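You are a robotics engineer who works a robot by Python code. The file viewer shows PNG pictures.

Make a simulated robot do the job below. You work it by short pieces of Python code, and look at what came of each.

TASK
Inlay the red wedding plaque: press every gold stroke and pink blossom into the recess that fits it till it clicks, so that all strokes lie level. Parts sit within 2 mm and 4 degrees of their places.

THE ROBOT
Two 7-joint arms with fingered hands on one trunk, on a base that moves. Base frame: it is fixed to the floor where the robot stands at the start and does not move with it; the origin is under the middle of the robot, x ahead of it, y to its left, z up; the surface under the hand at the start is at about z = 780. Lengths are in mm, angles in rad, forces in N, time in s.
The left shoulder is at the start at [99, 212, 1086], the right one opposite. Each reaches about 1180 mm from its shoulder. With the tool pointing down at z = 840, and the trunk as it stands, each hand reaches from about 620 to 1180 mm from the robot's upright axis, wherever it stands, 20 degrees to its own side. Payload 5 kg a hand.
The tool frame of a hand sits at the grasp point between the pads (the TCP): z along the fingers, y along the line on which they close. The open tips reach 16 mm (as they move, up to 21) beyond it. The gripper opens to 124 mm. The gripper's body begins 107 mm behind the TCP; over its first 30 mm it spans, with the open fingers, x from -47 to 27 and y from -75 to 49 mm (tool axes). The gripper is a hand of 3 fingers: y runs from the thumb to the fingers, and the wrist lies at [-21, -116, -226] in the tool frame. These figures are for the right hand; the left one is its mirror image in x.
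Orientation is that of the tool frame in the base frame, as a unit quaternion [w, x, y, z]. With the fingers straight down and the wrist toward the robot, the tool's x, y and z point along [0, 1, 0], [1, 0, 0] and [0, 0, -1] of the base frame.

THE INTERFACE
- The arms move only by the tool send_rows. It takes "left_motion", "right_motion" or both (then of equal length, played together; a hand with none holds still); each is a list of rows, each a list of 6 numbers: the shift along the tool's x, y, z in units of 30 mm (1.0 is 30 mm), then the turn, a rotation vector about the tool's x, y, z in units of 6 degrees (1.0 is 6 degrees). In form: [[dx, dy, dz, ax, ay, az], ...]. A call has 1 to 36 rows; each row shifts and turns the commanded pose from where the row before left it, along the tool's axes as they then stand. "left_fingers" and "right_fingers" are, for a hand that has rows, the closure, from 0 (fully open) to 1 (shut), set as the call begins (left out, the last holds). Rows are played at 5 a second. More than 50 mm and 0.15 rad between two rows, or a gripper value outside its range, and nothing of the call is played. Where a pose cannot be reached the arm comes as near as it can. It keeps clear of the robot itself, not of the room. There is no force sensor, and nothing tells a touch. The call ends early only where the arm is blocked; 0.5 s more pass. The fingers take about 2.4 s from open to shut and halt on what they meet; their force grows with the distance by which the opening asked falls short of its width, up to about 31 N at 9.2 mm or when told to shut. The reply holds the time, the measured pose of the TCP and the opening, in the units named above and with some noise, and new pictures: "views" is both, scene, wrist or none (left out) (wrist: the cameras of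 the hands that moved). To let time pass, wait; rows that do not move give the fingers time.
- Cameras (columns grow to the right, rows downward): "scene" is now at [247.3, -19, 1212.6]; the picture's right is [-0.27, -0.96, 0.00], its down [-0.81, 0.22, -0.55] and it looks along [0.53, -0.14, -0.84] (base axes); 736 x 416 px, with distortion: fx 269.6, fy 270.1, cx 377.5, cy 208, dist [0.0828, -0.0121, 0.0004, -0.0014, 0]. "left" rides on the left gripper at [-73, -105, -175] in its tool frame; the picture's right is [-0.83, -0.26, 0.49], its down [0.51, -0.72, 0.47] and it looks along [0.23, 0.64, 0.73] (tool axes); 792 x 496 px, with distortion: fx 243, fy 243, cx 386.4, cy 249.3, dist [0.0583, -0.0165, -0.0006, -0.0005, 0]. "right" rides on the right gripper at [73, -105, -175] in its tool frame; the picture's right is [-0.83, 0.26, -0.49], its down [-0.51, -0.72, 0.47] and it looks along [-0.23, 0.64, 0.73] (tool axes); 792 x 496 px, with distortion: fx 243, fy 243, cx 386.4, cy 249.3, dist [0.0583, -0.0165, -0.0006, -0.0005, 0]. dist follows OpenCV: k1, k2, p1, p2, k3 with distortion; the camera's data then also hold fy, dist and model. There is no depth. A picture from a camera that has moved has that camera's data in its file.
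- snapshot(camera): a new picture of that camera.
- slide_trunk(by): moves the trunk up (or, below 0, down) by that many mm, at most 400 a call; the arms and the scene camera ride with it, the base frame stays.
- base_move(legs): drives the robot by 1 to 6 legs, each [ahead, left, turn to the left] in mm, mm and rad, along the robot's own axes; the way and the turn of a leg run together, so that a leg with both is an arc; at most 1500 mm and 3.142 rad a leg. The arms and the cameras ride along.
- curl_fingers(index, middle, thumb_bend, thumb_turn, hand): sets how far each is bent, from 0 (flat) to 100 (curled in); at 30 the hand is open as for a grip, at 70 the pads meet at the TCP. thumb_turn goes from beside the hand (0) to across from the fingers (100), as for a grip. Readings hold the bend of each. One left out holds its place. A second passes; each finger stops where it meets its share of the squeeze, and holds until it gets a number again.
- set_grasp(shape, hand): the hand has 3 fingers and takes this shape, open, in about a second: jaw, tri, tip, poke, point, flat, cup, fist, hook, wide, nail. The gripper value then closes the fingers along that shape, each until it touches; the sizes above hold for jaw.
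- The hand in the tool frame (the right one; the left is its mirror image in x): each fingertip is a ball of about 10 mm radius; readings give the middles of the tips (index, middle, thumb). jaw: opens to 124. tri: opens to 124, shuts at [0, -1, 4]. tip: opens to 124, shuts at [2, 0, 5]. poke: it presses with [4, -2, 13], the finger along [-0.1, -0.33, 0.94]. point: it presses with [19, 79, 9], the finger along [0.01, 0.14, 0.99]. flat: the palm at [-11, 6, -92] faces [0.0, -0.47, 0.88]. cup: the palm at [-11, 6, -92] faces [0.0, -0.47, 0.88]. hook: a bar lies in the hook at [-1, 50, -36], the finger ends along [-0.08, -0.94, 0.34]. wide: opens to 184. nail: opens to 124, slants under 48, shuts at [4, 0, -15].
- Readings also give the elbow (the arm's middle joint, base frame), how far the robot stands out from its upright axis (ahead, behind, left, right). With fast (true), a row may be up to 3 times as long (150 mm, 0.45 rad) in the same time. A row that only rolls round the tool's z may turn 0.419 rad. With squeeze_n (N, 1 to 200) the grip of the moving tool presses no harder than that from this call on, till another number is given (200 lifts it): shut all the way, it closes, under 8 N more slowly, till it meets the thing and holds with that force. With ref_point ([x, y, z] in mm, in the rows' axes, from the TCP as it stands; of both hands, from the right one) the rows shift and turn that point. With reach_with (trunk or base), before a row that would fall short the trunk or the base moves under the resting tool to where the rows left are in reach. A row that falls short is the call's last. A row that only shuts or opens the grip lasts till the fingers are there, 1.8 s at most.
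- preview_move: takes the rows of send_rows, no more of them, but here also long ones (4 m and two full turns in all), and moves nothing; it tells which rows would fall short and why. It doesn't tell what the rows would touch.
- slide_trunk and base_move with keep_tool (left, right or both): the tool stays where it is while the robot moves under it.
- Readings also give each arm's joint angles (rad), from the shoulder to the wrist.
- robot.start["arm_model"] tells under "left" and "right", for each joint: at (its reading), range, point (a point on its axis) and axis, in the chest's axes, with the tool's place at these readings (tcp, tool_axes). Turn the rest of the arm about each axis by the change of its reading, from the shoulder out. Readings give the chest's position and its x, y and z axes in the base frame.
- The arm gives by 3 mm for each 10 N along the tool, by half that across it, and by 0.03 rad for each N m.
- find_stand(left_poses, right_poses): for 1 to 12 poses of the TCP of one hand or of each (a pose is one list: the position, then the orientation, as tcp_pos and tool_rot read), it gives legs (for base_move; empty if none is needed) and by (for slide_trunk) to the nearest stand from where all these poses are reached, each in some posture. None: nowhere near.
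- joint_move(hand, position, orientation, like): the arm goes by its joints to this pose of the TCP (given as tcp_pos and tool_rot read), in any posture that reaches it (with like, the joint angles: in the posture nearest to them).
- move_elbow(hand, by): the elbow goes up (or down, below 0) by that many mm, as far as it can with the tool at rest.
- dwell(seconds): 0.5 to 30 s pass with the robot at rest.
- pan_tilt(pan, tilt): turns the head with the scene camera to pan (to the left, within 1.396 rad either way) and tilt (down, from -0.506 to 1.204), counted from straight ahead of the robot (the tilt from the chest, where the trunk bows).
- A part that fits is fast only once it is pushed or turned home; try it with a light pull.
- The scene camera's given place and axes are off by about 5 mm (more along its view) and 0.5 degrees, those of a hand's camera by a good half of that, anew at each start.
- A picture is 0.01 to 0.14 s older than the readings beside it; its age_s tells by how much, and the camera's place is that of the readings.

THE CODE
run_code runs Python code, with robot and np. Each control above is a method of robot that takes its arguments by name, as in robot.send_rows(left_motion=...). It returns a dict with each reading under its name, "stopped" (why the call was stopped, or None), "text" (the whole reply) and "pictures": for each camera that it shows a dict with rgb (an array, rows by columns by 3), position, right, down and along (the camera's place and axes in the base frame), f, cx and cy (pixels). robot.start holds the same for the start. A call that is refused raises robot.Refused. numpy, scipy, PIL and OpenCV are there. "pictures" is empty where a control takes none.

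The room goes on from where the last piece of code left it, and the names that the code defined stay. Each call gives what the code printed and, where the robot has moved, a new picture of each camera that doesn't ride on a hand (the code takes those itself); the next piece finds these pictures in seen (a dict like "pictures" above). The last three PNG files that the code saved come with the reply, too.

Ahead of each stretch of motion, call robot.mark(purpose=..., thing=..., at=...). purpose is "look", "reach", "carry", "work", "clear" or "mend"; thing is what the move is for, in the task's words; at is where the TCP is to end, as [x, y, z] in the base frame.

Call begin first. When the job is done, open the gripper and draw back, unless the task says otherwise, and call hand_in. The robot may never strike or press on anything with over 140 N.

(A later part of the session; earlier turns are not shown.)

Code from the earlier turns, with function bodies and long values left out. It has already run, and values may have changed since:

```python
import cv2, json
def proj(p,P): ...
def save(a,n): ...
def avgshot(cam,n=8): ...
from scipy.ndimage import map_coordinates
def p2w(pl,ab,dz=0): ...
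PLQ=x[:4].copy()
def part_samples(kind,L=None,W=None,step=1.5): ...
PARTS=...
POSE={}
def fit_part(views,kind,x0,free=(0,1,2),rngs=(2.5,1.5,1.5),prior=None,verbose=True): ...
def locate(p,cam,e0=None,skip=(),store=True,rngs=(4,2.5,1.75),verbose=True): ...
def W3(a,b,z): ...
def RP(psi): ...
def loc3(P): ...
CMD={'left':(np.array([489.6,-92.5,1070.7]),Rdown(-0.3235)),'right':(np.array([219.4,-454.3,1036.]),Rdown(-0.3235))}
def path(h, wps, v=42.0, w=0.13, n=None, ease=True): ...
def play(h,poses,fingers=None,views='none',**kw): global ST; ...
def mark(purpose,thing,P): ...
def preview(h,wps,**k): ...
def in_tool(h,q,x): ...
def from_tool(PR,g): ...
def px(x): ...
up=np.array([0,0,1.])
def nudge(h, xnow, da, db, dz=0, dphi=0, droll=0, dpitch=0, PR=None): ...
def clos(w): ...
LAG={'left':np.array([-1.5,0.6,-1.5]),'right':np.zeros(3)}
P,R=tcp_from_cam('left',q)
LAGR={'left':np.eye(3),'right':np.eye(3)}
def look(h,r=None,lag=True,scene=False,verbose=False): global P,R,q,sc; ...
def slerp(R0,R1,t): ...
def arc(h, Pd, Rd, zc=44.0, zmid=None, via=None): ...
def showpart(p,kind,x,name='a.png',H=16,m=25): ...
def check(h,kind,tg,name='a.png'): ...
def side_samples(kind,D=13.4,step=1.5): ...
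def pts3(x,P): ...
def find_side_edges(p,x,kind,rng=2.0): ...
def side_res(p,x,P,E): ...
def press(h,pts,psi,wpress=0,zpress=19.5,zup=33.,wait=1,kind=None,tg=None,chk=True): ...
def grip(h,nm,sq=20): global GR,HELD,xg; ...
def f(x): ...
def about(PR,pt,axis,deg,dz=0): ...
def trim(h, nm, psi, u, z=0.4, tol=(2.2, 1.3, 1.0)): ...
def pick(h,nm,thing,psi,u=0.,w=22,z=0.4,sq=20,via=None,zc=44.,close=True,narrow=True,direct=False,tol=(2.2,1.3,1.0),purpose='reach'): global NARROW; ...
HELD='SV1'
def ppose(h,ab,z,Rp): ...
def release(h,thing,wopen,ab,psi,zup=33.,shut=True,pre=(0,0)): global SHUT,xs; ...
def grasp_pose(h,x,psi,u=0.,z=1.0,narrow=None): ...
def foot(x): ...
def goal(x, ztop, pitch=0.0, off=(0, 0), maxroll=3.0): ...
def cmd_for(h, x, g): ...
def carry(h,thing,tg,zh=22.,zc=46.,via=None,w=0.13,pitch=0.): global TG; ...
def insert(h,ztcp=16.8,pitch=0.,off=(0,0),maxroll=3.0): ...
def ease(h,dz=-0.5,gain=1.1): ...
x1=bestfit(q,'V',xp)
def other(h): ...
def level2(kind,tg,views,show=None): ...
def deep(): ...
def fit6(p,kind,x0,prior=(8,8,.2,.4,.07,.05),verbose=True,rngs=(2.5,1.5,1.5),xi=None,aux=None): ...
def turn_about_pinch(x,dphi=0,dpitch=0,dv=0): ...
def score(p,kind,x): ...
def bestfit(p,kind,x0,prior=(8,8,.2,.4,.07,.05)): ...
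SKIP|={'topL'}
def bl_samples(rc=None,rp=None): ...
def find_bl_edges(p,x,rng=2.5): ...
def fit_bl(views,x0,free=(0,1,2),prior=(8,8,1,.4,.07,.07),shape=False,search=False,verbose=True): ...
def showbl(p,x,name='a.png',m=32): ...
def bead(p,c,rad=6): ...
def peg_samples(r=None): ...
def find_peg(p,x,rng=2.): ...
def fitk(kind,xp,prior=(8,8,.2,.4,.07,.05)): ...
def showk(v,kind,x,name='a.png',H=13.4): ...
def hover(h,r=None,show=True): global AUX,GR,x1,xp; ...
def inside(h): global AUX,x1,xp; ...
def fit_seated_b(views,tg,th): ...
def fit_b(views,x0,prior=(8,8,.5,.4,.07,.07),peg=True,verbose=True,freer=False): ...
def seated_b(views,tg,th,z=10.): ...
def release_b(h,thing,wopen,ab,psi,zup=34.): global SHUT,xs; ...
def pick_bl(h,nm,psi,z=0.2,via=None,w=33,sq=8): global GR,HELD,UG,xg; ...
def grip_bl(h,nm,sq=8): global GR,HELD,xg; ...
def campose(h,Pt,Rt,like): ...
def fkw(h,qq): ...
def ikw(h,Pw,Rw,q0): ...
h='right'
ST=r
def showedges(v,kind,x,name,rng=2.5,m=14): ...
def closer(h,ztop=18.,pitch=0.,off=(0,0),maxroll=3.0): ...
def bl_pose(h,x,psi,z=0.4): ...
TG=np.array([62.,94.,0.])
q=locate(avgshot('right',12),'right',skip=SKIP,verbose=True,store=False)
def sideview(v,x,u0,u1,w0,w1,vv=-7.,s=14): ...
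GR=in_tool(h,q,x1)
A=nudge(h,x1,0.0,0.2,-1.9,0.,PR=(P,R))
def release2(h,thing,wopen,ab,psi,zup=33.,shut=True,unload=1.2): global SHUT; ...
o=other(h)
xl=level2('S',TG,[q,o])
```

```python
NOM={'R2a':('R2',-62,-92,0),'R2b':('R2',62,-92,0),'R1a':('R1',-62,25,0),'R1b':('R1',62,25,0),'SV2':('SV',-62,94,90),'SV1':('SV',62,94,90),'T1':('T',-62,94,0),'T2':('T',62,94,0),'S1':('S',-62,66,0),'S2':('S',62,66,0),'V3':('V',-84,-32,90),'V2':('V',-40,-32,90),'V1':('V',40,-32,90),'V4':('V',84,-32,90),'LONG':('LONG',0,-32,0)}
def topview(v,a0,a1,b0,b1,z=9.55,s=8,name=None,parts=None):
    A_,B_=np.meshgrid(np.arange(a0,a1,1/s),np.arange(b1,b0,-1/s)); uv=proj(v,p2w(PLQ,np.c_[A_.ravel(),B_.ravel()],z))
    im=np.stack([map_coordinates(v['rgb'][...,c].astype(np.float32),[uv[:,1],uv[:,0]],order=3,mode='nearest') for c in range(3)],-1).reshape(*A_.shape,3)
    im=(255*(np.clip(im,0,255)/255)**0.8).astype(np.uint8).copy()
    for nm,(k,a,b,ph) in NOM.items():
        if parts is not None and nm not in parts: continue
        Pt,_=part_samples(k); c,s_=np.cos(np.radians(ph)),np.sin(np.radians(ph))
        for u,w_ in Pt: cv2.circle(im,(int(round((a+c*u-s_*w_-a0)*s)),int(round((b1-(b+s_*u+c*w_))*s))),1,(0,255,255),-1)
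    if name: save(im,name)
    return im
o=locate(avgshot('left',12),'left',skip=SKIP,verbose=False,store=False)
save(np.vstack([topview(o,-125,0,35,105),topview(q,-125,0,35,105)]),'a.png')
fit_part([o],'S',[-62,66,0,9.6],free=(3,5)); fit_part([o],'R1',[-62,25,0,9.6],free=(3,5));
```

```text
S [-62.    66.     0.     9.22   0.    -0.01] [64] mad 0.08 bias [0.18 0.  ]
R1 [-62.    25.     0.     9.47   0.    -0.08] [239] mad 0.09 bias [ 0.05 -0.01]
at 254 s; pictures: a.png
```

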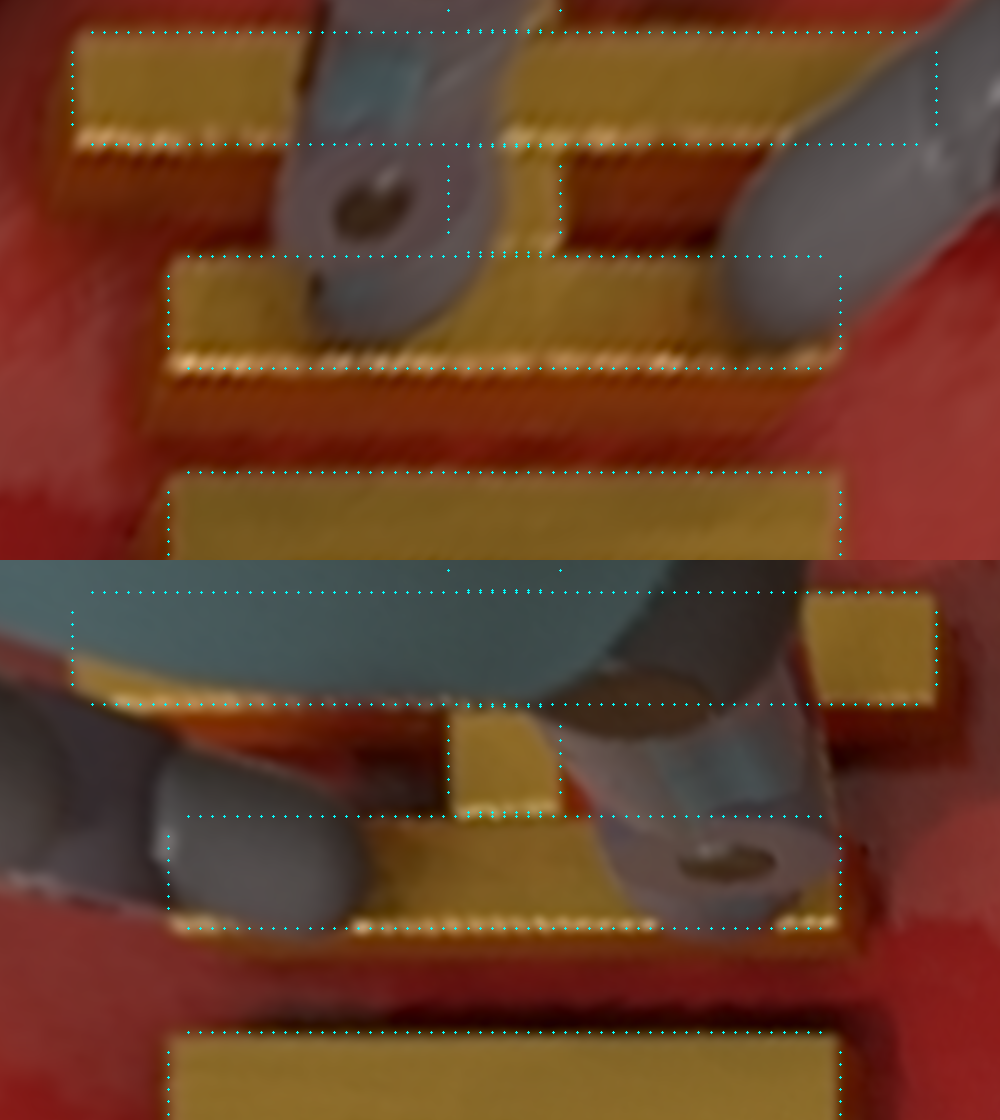

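```python
SKIP.add('secL'); LAG[h]=np.array([-1.0,1.0,-0.2]); LAGR[h]=np.eye(3)
Pd,Rd=grasp_pose(h,POSE['S2'],142.8,0,1.0,False); preview(h,arc(h,Pd,Rd,zc=46))
cp=np.array(ST['chest position']); ca=np.array(ST['chest axes']).T
qq=np.array(ST['right_joint angles'])
for Pp,Rp_ in path(h,arc(h,Pd,Rd,zc=46))[::2]+[(Pd,Rd)]:
    qq,err,mg,pts=ikw(h,Pp,Rp_,qq); print(np.round(loc3(Pp)),np.round(qq,2),round(err,1),round(mg,2),np.round(loc3(cp+ca@pts[5])))
```

```text
every row is in reach
right fingertips at the last pose, as now bent (base frame): [[491.0, -434.0, 805.0], [517.0, -446.0, 872.0], [519.0, -473.0, 806.0]]
[-62.  66.  29.] [ 1.96  0.27 -1.14  1.07  1.67 -1.34 -0.86] 0.0 0.67 [ 53.  88. 255.]
[-20.  60.  49.] [ 1.97  0.32 -1.12  1.08  1.73 -1.43 -0.98] 0.0 0.58 [ 93.  93. 274.]
[58. 49. 62.] [ 2.01  0.42 -1.16  1.07  1.86 -1.56 -1.2 ] 0.0 0.45 [163. 102. 288.]
[145.  36.  68.] [ 2.06  0.5  -1.25  1.04  1.99 -1.69 -1.47] 0.0 0.32 [237. 110. 293.]
[232.  24.  60.] [ 2.12  0.58 -1.38  0.99  2.06 -1.82 -1.76] 0.0 0.19 [307. 114. 285.]
[311.  12.  44.] [ 2.16  0.63 -1.5   0.93  2.08 -1.92 -2.05] 0.0 0.09 [368. 115. 270.]
[328.  10.  15.] [ 2.13  0.63 -1.52  0.92  2.06 -1.92 -2.12] 0.0 0.09 [380. 115. 241.]
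[328.  10.   1.] [ 2.11  0.63 -1.51  0.91  2.05 -1.91 -2.13] 0.0 0.1 [380. 115. 226.]
at 254 s; pictures: scene
```

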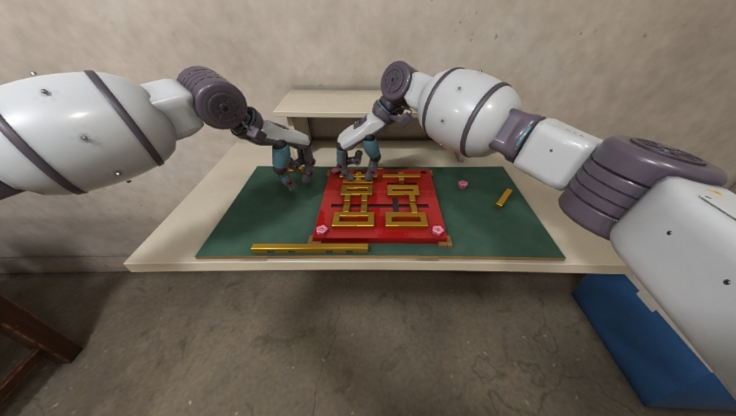

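```python
UG=0
ok=pick(h,'S2','gold stroke (short bar)',142.8,u=0.,w=98,z=0.9,sq=12,zc=46,narrow=False,tol=(2.2,3.5,1.2))
print(ST['right_joint angles']); save(np.clip(q['rgb'],0,255).astype(np.uint8),'b.png')
```

```text
t=257.4 right at [329.9   9.5   0.6] psi 142.9 | meas-cmd [ 1.2  0.7 -0.5] [-0.18  0.19 -0.07] w 99.3 [[0.3, 58.4, 5.8], [-12.4, -5.3, -57.2], [0.5, -61.0, 4.1]] stopped: None
cam tcp [327.48   7.73  -0.24] 142.94 lag [-1.2  -1.09 -1.34] n 0
S [329.43   7.87  52.97  -2.7    0.     0.  ] [113] mad 0.06 bias [-0.26 -0.23]
grasp error (tool axes) [-1.5  0.3  1.1]
t=259.4 right at [329.8   9.4   0.6] psi 142.9 | meas-cmd [ 1.1  0.6 -0.5] [-0.07  0.22 -0.07] w 78.6 [[0.0, 46.8, 5.6], [-13.3, -4.7, -67.3], [-0.4, -52.1, 4.6]] stopped: None
cam tcp [327.52   7.59  -0.31] 142.95 lag [-1.16 -1.23 -1.41] n 0
fit6 S [331.05   9.87  53.25  -2.78  -0.36   0.17] 104 49 [] mad 0.06 foot [331.09   9.79]
in tool [ 1.43 -3.95  2.46]
[2.08, 0.635, -1.438, 0.916, 1.995, -1.937, -2.119]
at 259 s; pictures: scene, a.png, b.png
```

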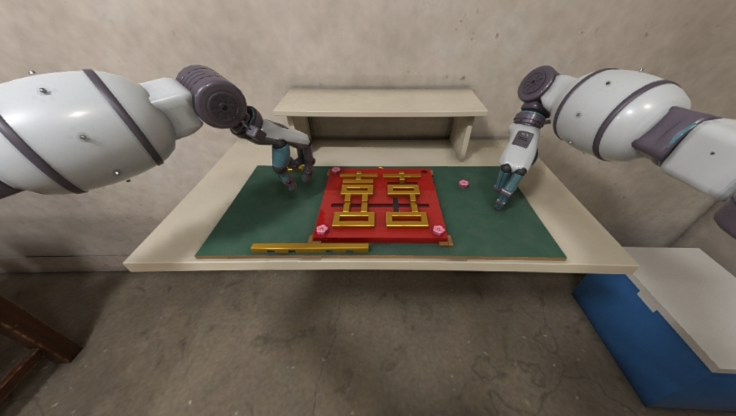

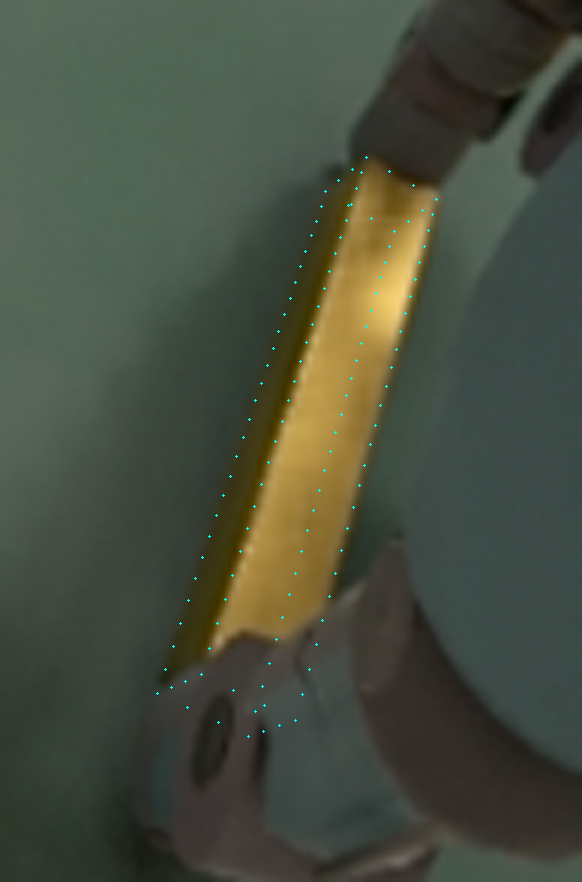

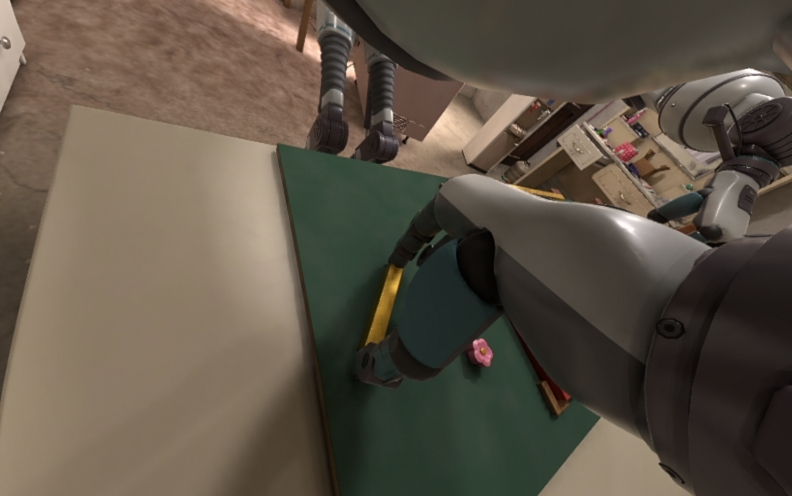

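```python
def fixS():
    global x1,GR
    ft=ST[h+'_fingertips']; mid=(ft[0][1]+ft[2][1])/2; g=in_tool(h,q,x1); g[0][1]=0.5*(mid-0.9)+0.5*(g[0][1]+2.0); GR=g; x1=from_tool((P,R),GR); print('fixed',px(x1),'foot err',np.round(foot(x1)-TG[:2],2),'mid',mid)
GR[0][1]=-3.3
LAG[h]=np.array([-1.8,1.0,-0.3]); LAGR[h]=np.eye(3)
carry(h,'gold stroke (short bar)',(62,65.8,0),zh=27.5,zc=48); TG[1]=66; fixS()
```

```text
t=262.3 right at [61.4 67.5 31.7] psi 89.9 | meas-cmd [0.9 1.1 1.4] [-0.14  0.05 -0.2 ] w 78.6 [[0.0, 46.8, 5.6], [-12.7, -1.8, -71.0], [-0.4, -52.1, 4.6]] stopped: None
cam tcp [58.6  68.07 31.5 ] 89.98 lag [-1.91  1.73  1.23] n 327
pred  [61.9  66.63  0.29 29.03 -0.45  0.05]
fit6 S [62.4  66.65 -0.04 28.54 -0.59 -0.75] 102 52 [54] mad 0.06 foot [62.59 66.51]
foot error [0.59 0.71] phi -0.04
fixed [61.28 66.65 -0.04 28.54 -0.59 -0.75] foot err [-0.54  0.51] mid -2.650000000000002
at 262 s; pictures: scene, a.png, b.png
```

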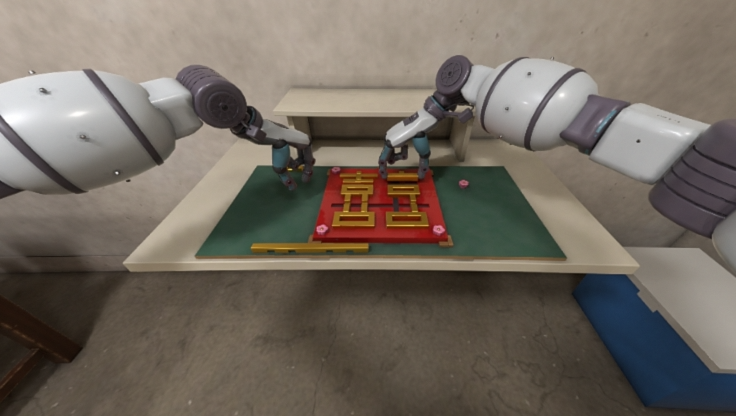

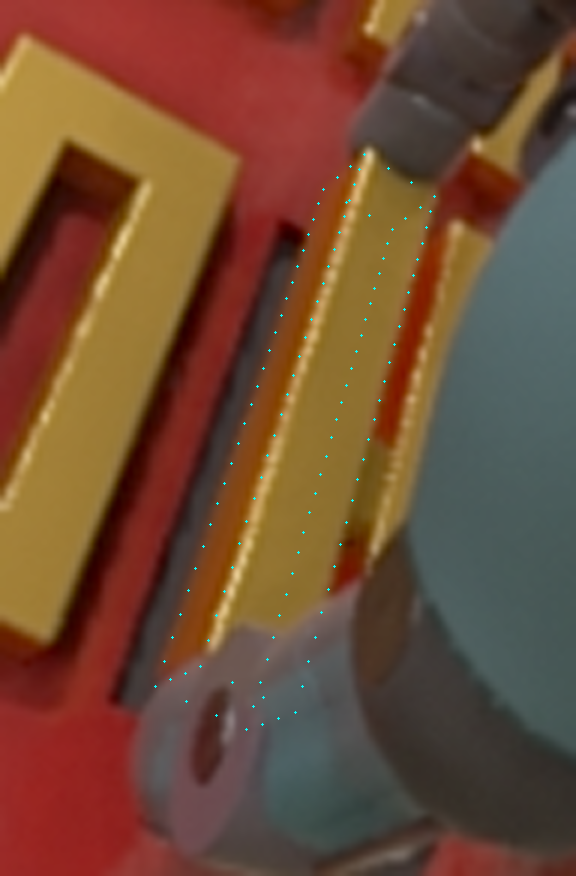

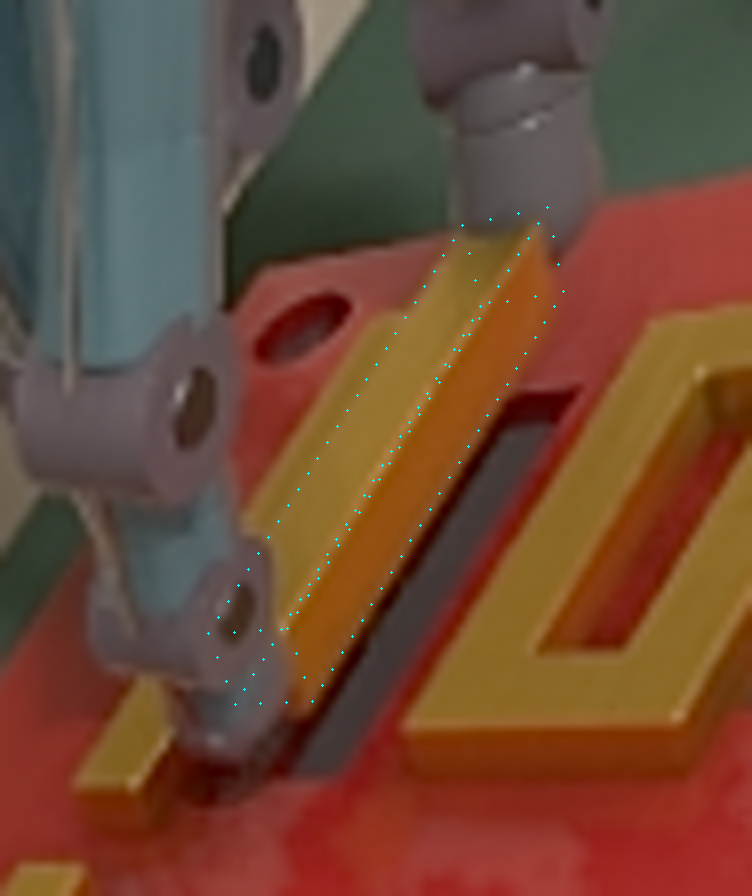

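```python
closer(h,18.3,pitch=0.,off=(0.2,-0.4),maxroll=1.0); fixS()
o=other(h); save(np.vstack([np.hstack([sideview(v,x1,-54,-24,-22,8),sideview(v,x1,24,54,-22,8)]) for v in(o,q)]),'c.png')
```

```text
t=263.1 right at [61.3 65.6 19.6] psi 89.9 | meas-cmd [-0.2  0.2 -0.5] [ 0.05  0.14 -0.16] w 78.6 [[0.0, 46.8, 5.6], [-12.7, -1.8, -71.0], [-0.4, -52.1, 4.6]] stopped: None
cam tcp [59.84 66.34 19.56] 89.99 lag [-1.64  0.91 -0.5 ] n 316
pred  [62.48 64.92 -0.03 16.58 -0.65 -0.2 ]
fit6 S [64.2  64.87  0.21 16.71 -1.13  0.53] 94 50 [82] mad 0.08 foot [64.07 64.6 ]
foot error [ 2.07 -1.4 ] phi 0.21
fixed [62.78 64.87  0.21 16.72 -1.13  0.53] foot err [ 0.65 -1.4 ] mid -2.650000000000002
at 263 s; pictures: scene, a.png, b.png, c.png
```

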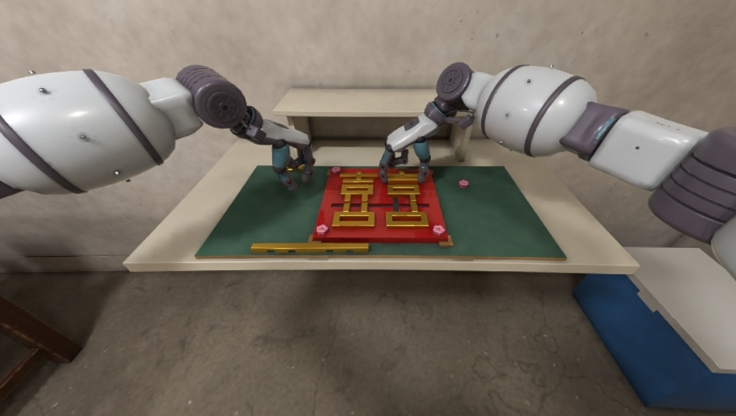

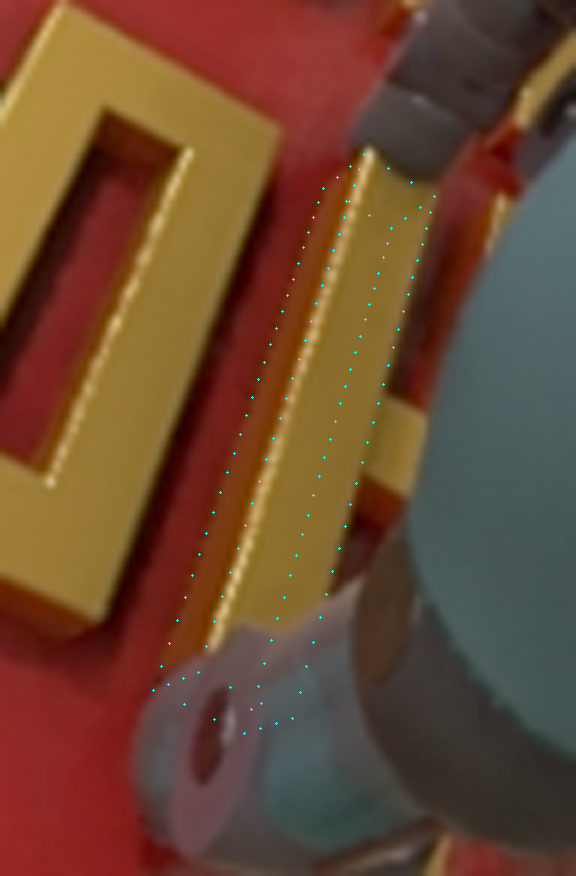

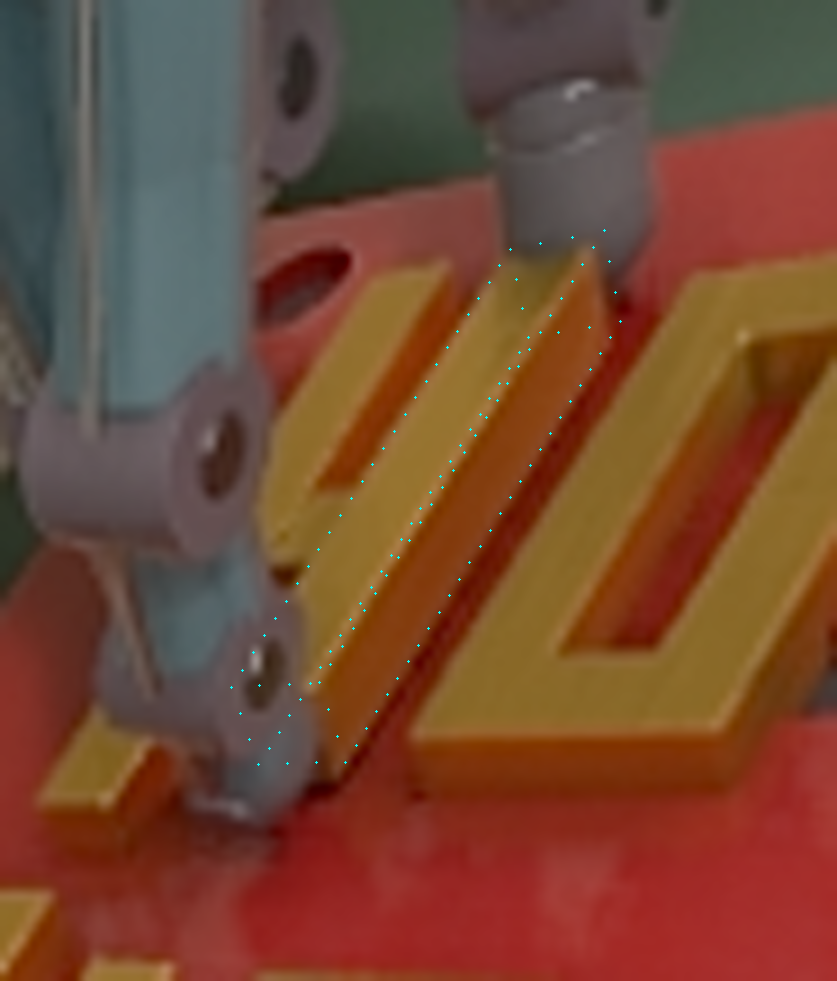

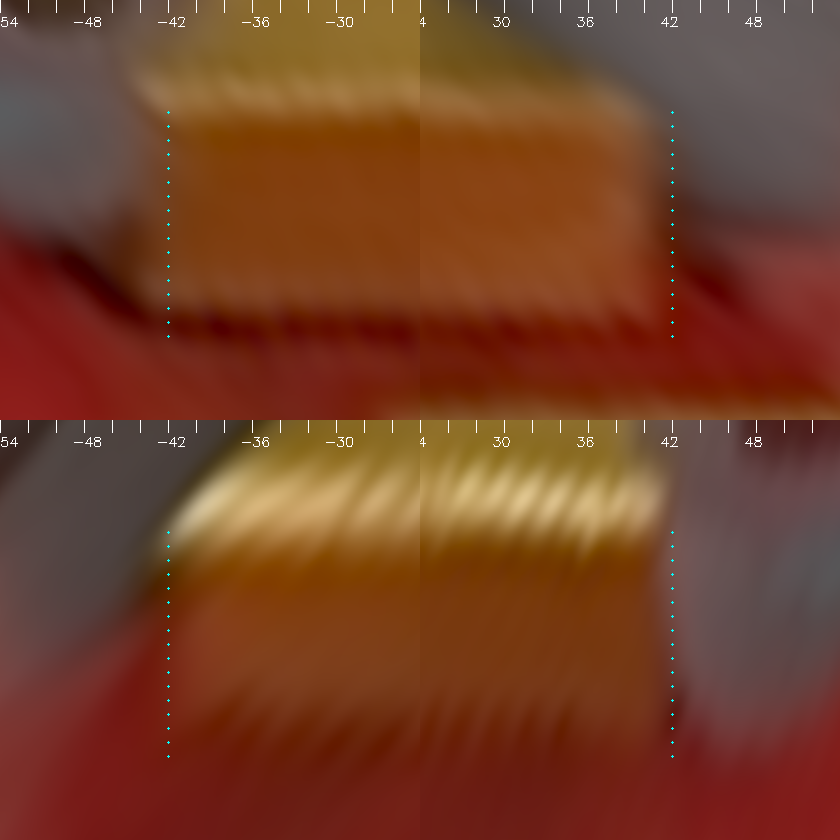

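```python
x1[0]-=0.7; GR=in_tool(h,q,x1)
A=cmd_for(h,x1,goal(x1,x1[3],0.3,(0,-0.15),1.0)); dz=16.0-loc3(P)[2]
r=play(h,[(A[0]+0.2*up,A[1]),(A[0]+dz*0.5*up,A[1]),(A[0]+dz*up,A[1])]); inside(h)
```

```text
t=264.1 right at [63.4 67.6 16.9] psi 89.4 | meas-cmd [1.9 0.9 0.4] [-0.06  0.25  0.1 ] w 78.6 [[0.0, 46.8, 5.6], [-12.7, -1.8, -71.0], [-0.4, -52.1, 4.6]] stopped: None
cam tcp [59.87 67.28 16.33] 89.5 lag [-1.6   0.62 -0.16] n 317
pred  [62.09 65.79 -0.28 13.5  -1.12  0.56]
fit6 S [64.28 65.77  0.08 13.5  -0.68  1.19] 92 49 [91] mad 0.06 foot [63.99 65.6 ]
at 264 s; pictures: scene, a.png, b.png
```

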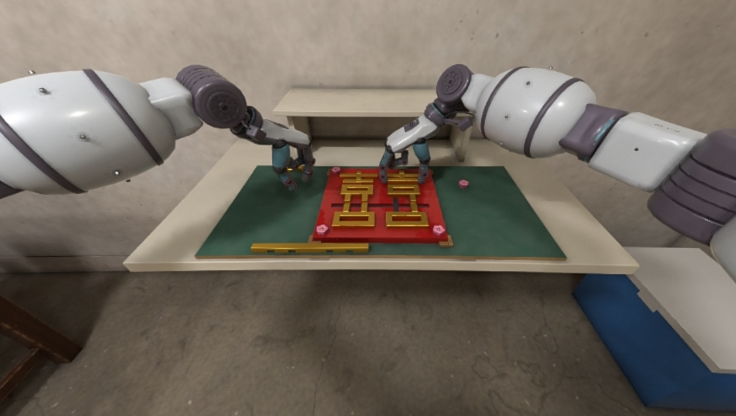

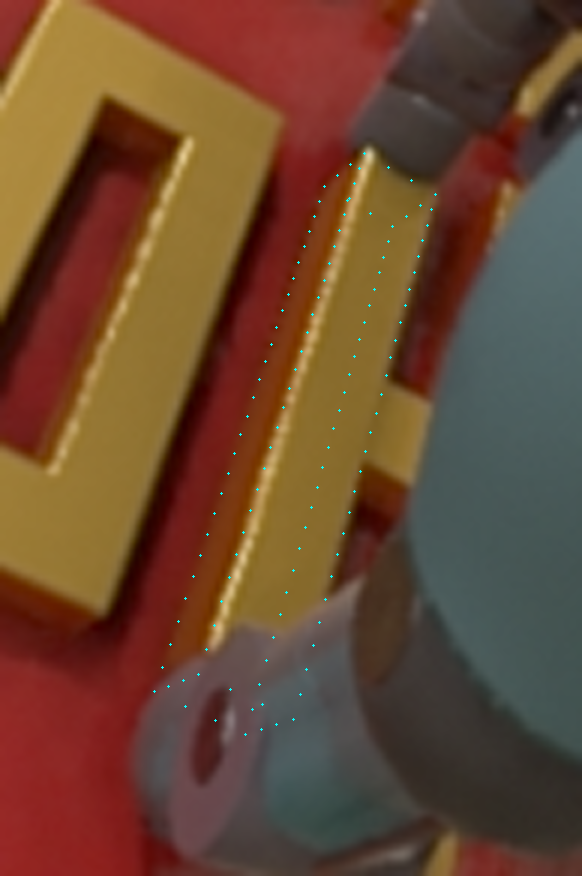

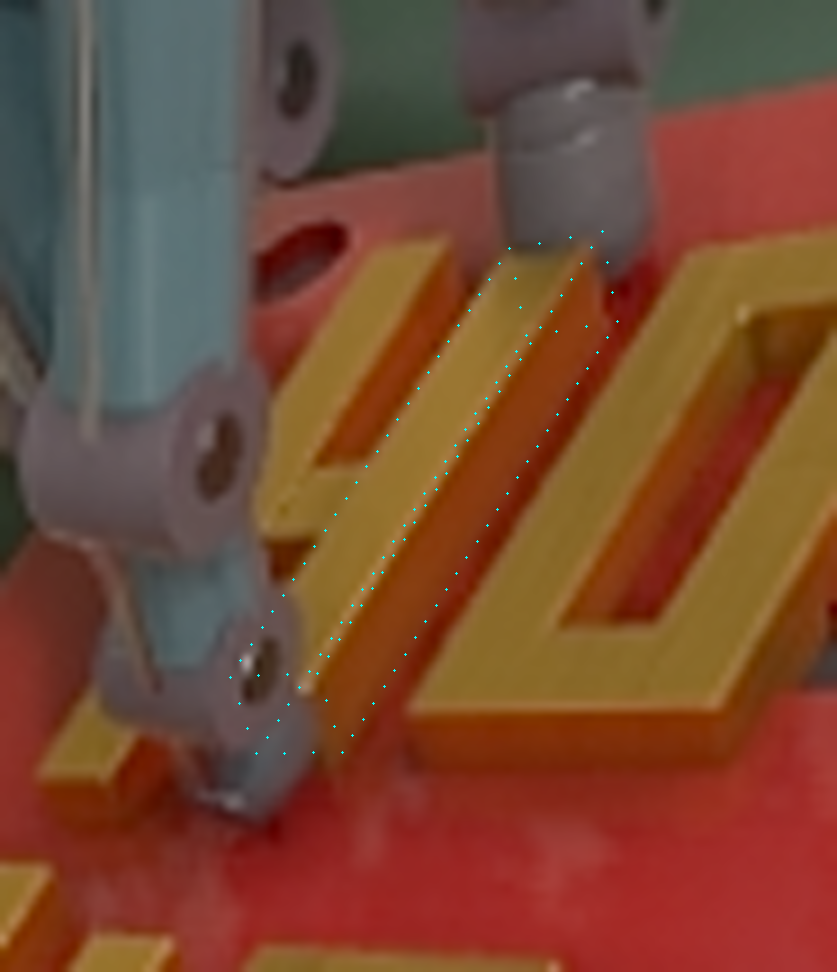

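```python
LAG[h]=np.array([-1.3,0.7,-0.3]); LAGR[h]=np.eye(3)
xl=release2(h,'gold stroke (short bar)',90,(62,66),89.5,shut=False,unload=0.)
if xl[3]<12.3 and np.hypot(*(xl[:2]-TG[:2]))<1.0:
    press(h,[(62,66)],89.5,wpress=40,wait=4,zpress=18.5,chk=False)
    look(h,None,lag=False); o=other(h)
    save(np.vstack([topview(o,0,125,35,105),topview(q,0,125,35,105)]),'c.png')
    fit_part([o],'S',[62,66,0,9.6],free=(3,5)); fit_part([o],'R1',[62,25,0,9.6],free=(3,5))
```

```text
t=266.3 right at [64.5 64.4 34.2] psi 89.4 | meas-cmd [ 2.  -1.7  0.9] [ 0.09 -0.13  0.07] w 91.5 [[-0.3, 55.2, 4.0], [-12.6, -4.9, -56.8], [-0.5, -55.9, 3.6]] stopped: None
cam tcp [61.36 66.22 33.92] 89.45 lag [-1.15  0.11  0.62] n 279
S [62.09 65.61 -0.09 10.97  0.   -0.19] [101, 104] mad 0.06 bias [ 0.03 -0.  ]
   ends [10.83 11.1 ]
t=269.4 right at [61.6 66.3 27.5] psi 89.4 | meas-cmd [-0.8 -0.4  9.6] [ 0.07 -0.2   0.12] w 42.4 [[0.7, 29.8, 3.9], [-12.3, -3.6, -58.1], [-0.7, -30.8, 2.9]] stopped: None
cam tcp [60.37 66.57 26.39] 89.58 lag [-1.98 -0.13  8.5 ] n 312
S [62.   66.    0.    9.27  0.   -0.22] [38] mad 0.05 bias [0.06 0.  ]
R1 [62.   25.    0.    9.45  0.   -0.07] [236] mad 0.07 bias [ 0.05 -0.1 ]
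at 269 s; pictures: scene, a.png, b.png, c.png
```

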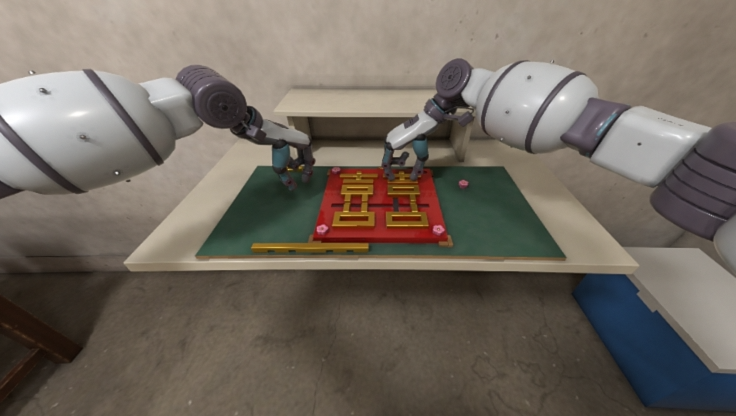

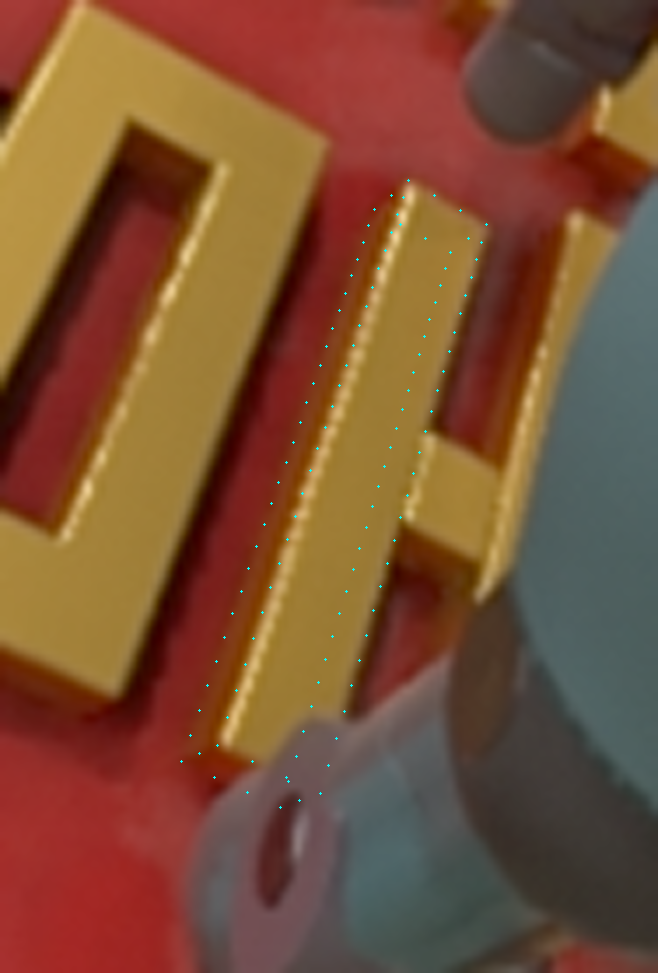

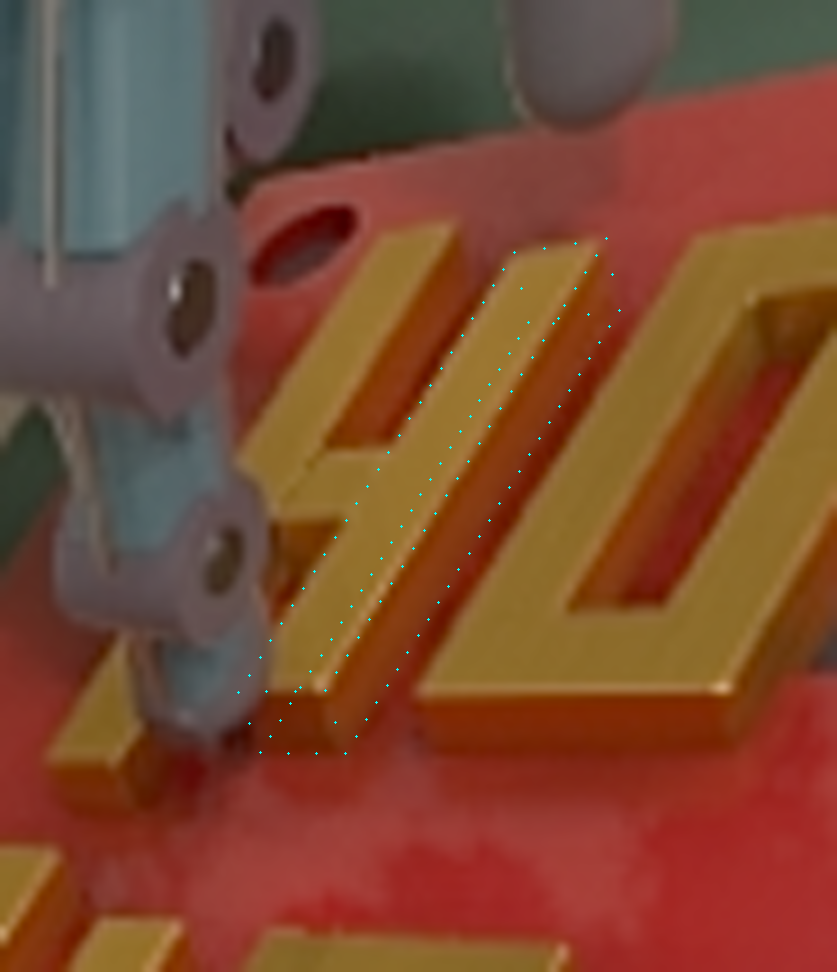

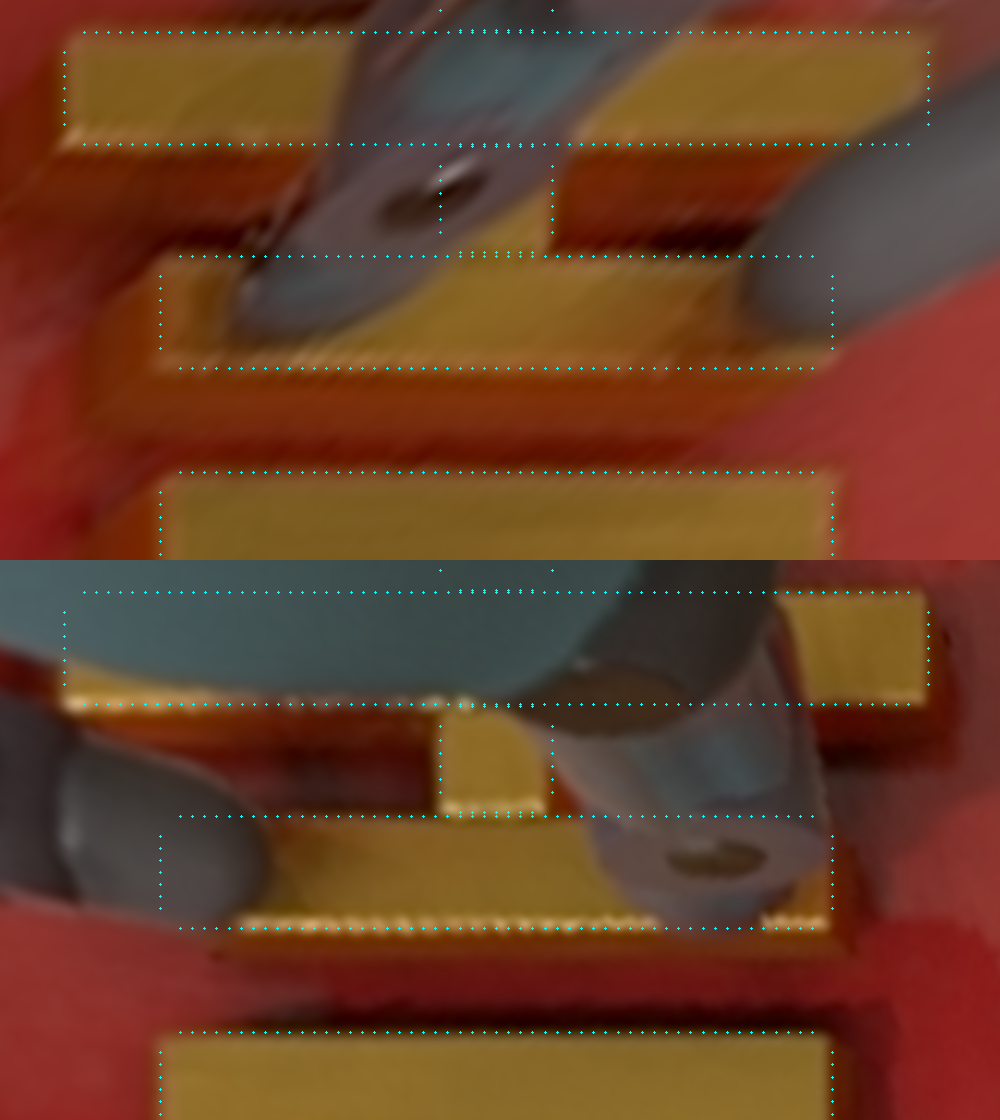

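```python
SKIP.add('secR'); LAG[h]=np.array([-0.8,0.9,-0.2]); LAGR[h]=np.eye(3)
POSE['BL3'][:2]=[236.4,74.9]
def bl_pose(h,x,psi,z=0.4): return W3(x[0],x[1],z)-RP(psi)@np.array([0. if h=='left' else 1.0,-0.8,0]),RP(psi)
ok=pick_bl(h,'BL3',67.7,z=1.0)
```

```text
t=271.6 right at [238.5  74.4   1.5] psi 67.7 | meas-cmd [ 1.6 -0.8  0.3] [ 0.07 -0.15  0.02] w 33.9 [[1.2, 26.3, 4.2], [-12.4, -4.1, -56.7], [-0.1, -27.0, 3.5]] stopped: None
cam tcp [236.01  75.53   1.26] 67.73 lag [-0.83  0.3   0.06] n 321
blossom [236.68  74.83  13.26  -3.4    0.     0.  ] edges [28] peg [9] 9.0 bead [True] mad 0.09 foot [236.68  74.83]
grasp error [ 0.6  0.1 -0.3]
t=273.5 right at [238.4  74.1   1.3] psi 67.7 | meas-cmd [ 1.5 -1.1  0.1] [0.   0.   0.02] w 19.5 [[1.8, 16.8, 5.5], [-12.3, -5.4, -67.6], [0.1, -22.1, 2.7]] stopped: None
cam tcp [235.88  75.28   1.14] 67.73 lag [-0.96  0.05 -0.06] n 327
blossom [237.87  74.44  14.18  -3.39  -0.18   0.03] edges [15] peg [7] 9.0 bead [True] mad 0.11 foot [237.87  74.39]
in tool [ 0.03 -2.15  4.54]
at 273 s; pictures: scene, b.png, a.png
```

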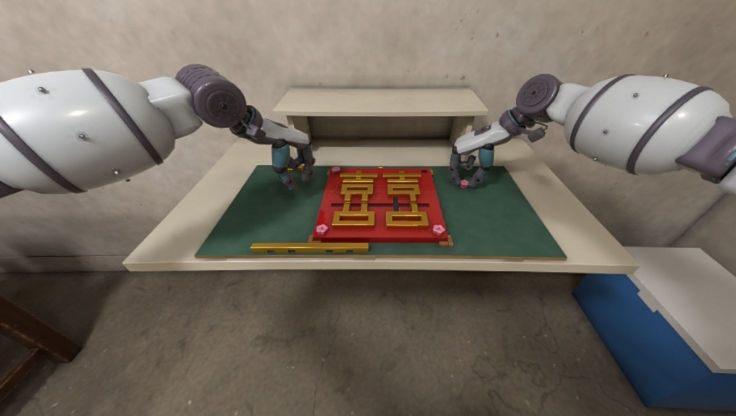

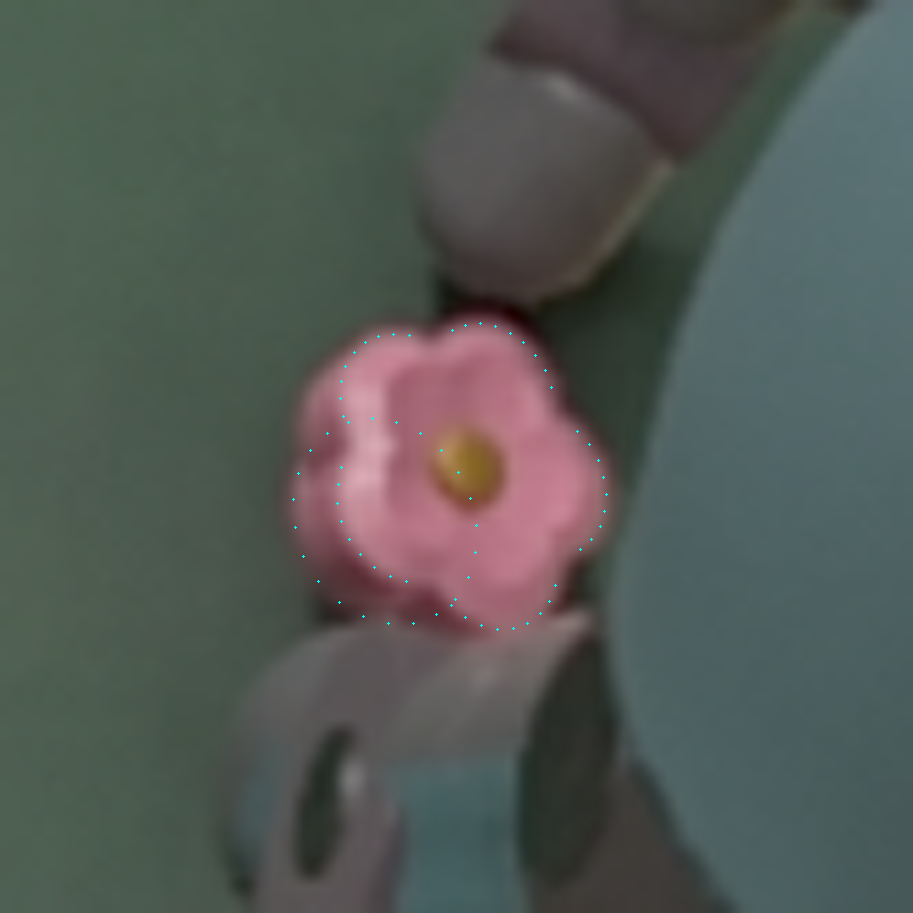

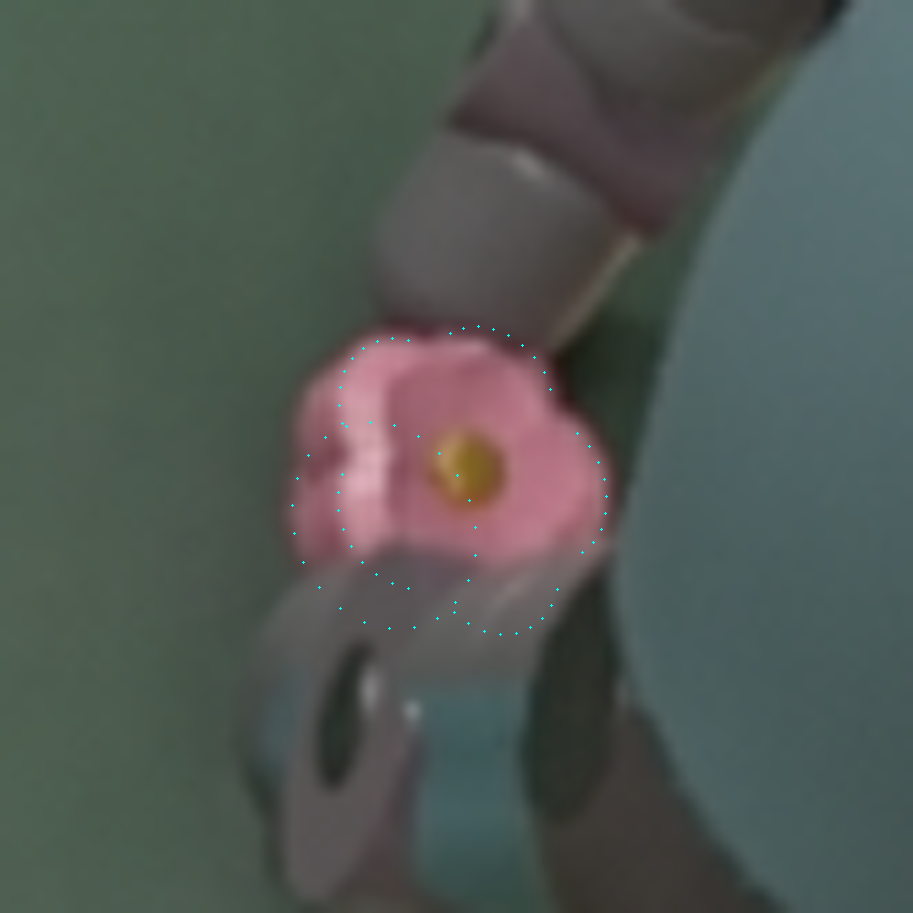

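```python
LAG[h]=np.array([-1.2,0.5,-0.1])
carry(h,'pink blossom',(131,126,26),zh=20.5,zc=42)
```

```text
t=275.3 right at [130.4 125.8  26. ] psi 79.4 | meas-cmd [ 0.3 -0.1  0.8] [-0.11  0.16  0.17] w 19.5 [[1.8, 16.8, 5.5], [-12.8, -2.8, -71.2], [0.1, -22.1, 2.7]] stopped: None
cam tcp [129.28 126.5   26.86] 79.51 lag [-0.78  0.54  1.73] n 347
pred  [131.39 126.06  25.95  22.32  -0.31   0.19]
blossom [131.3  126.11  26.33  22.3    0.16  -0.32] edges [22, 11] peg [0, 1] 9.0 bead [True, True] mad 0.13 foot [131.35 126.18]
foot error [0.35 0.18] phi 0.33
at 275 s; pictures: scene, a.png, b.png
```

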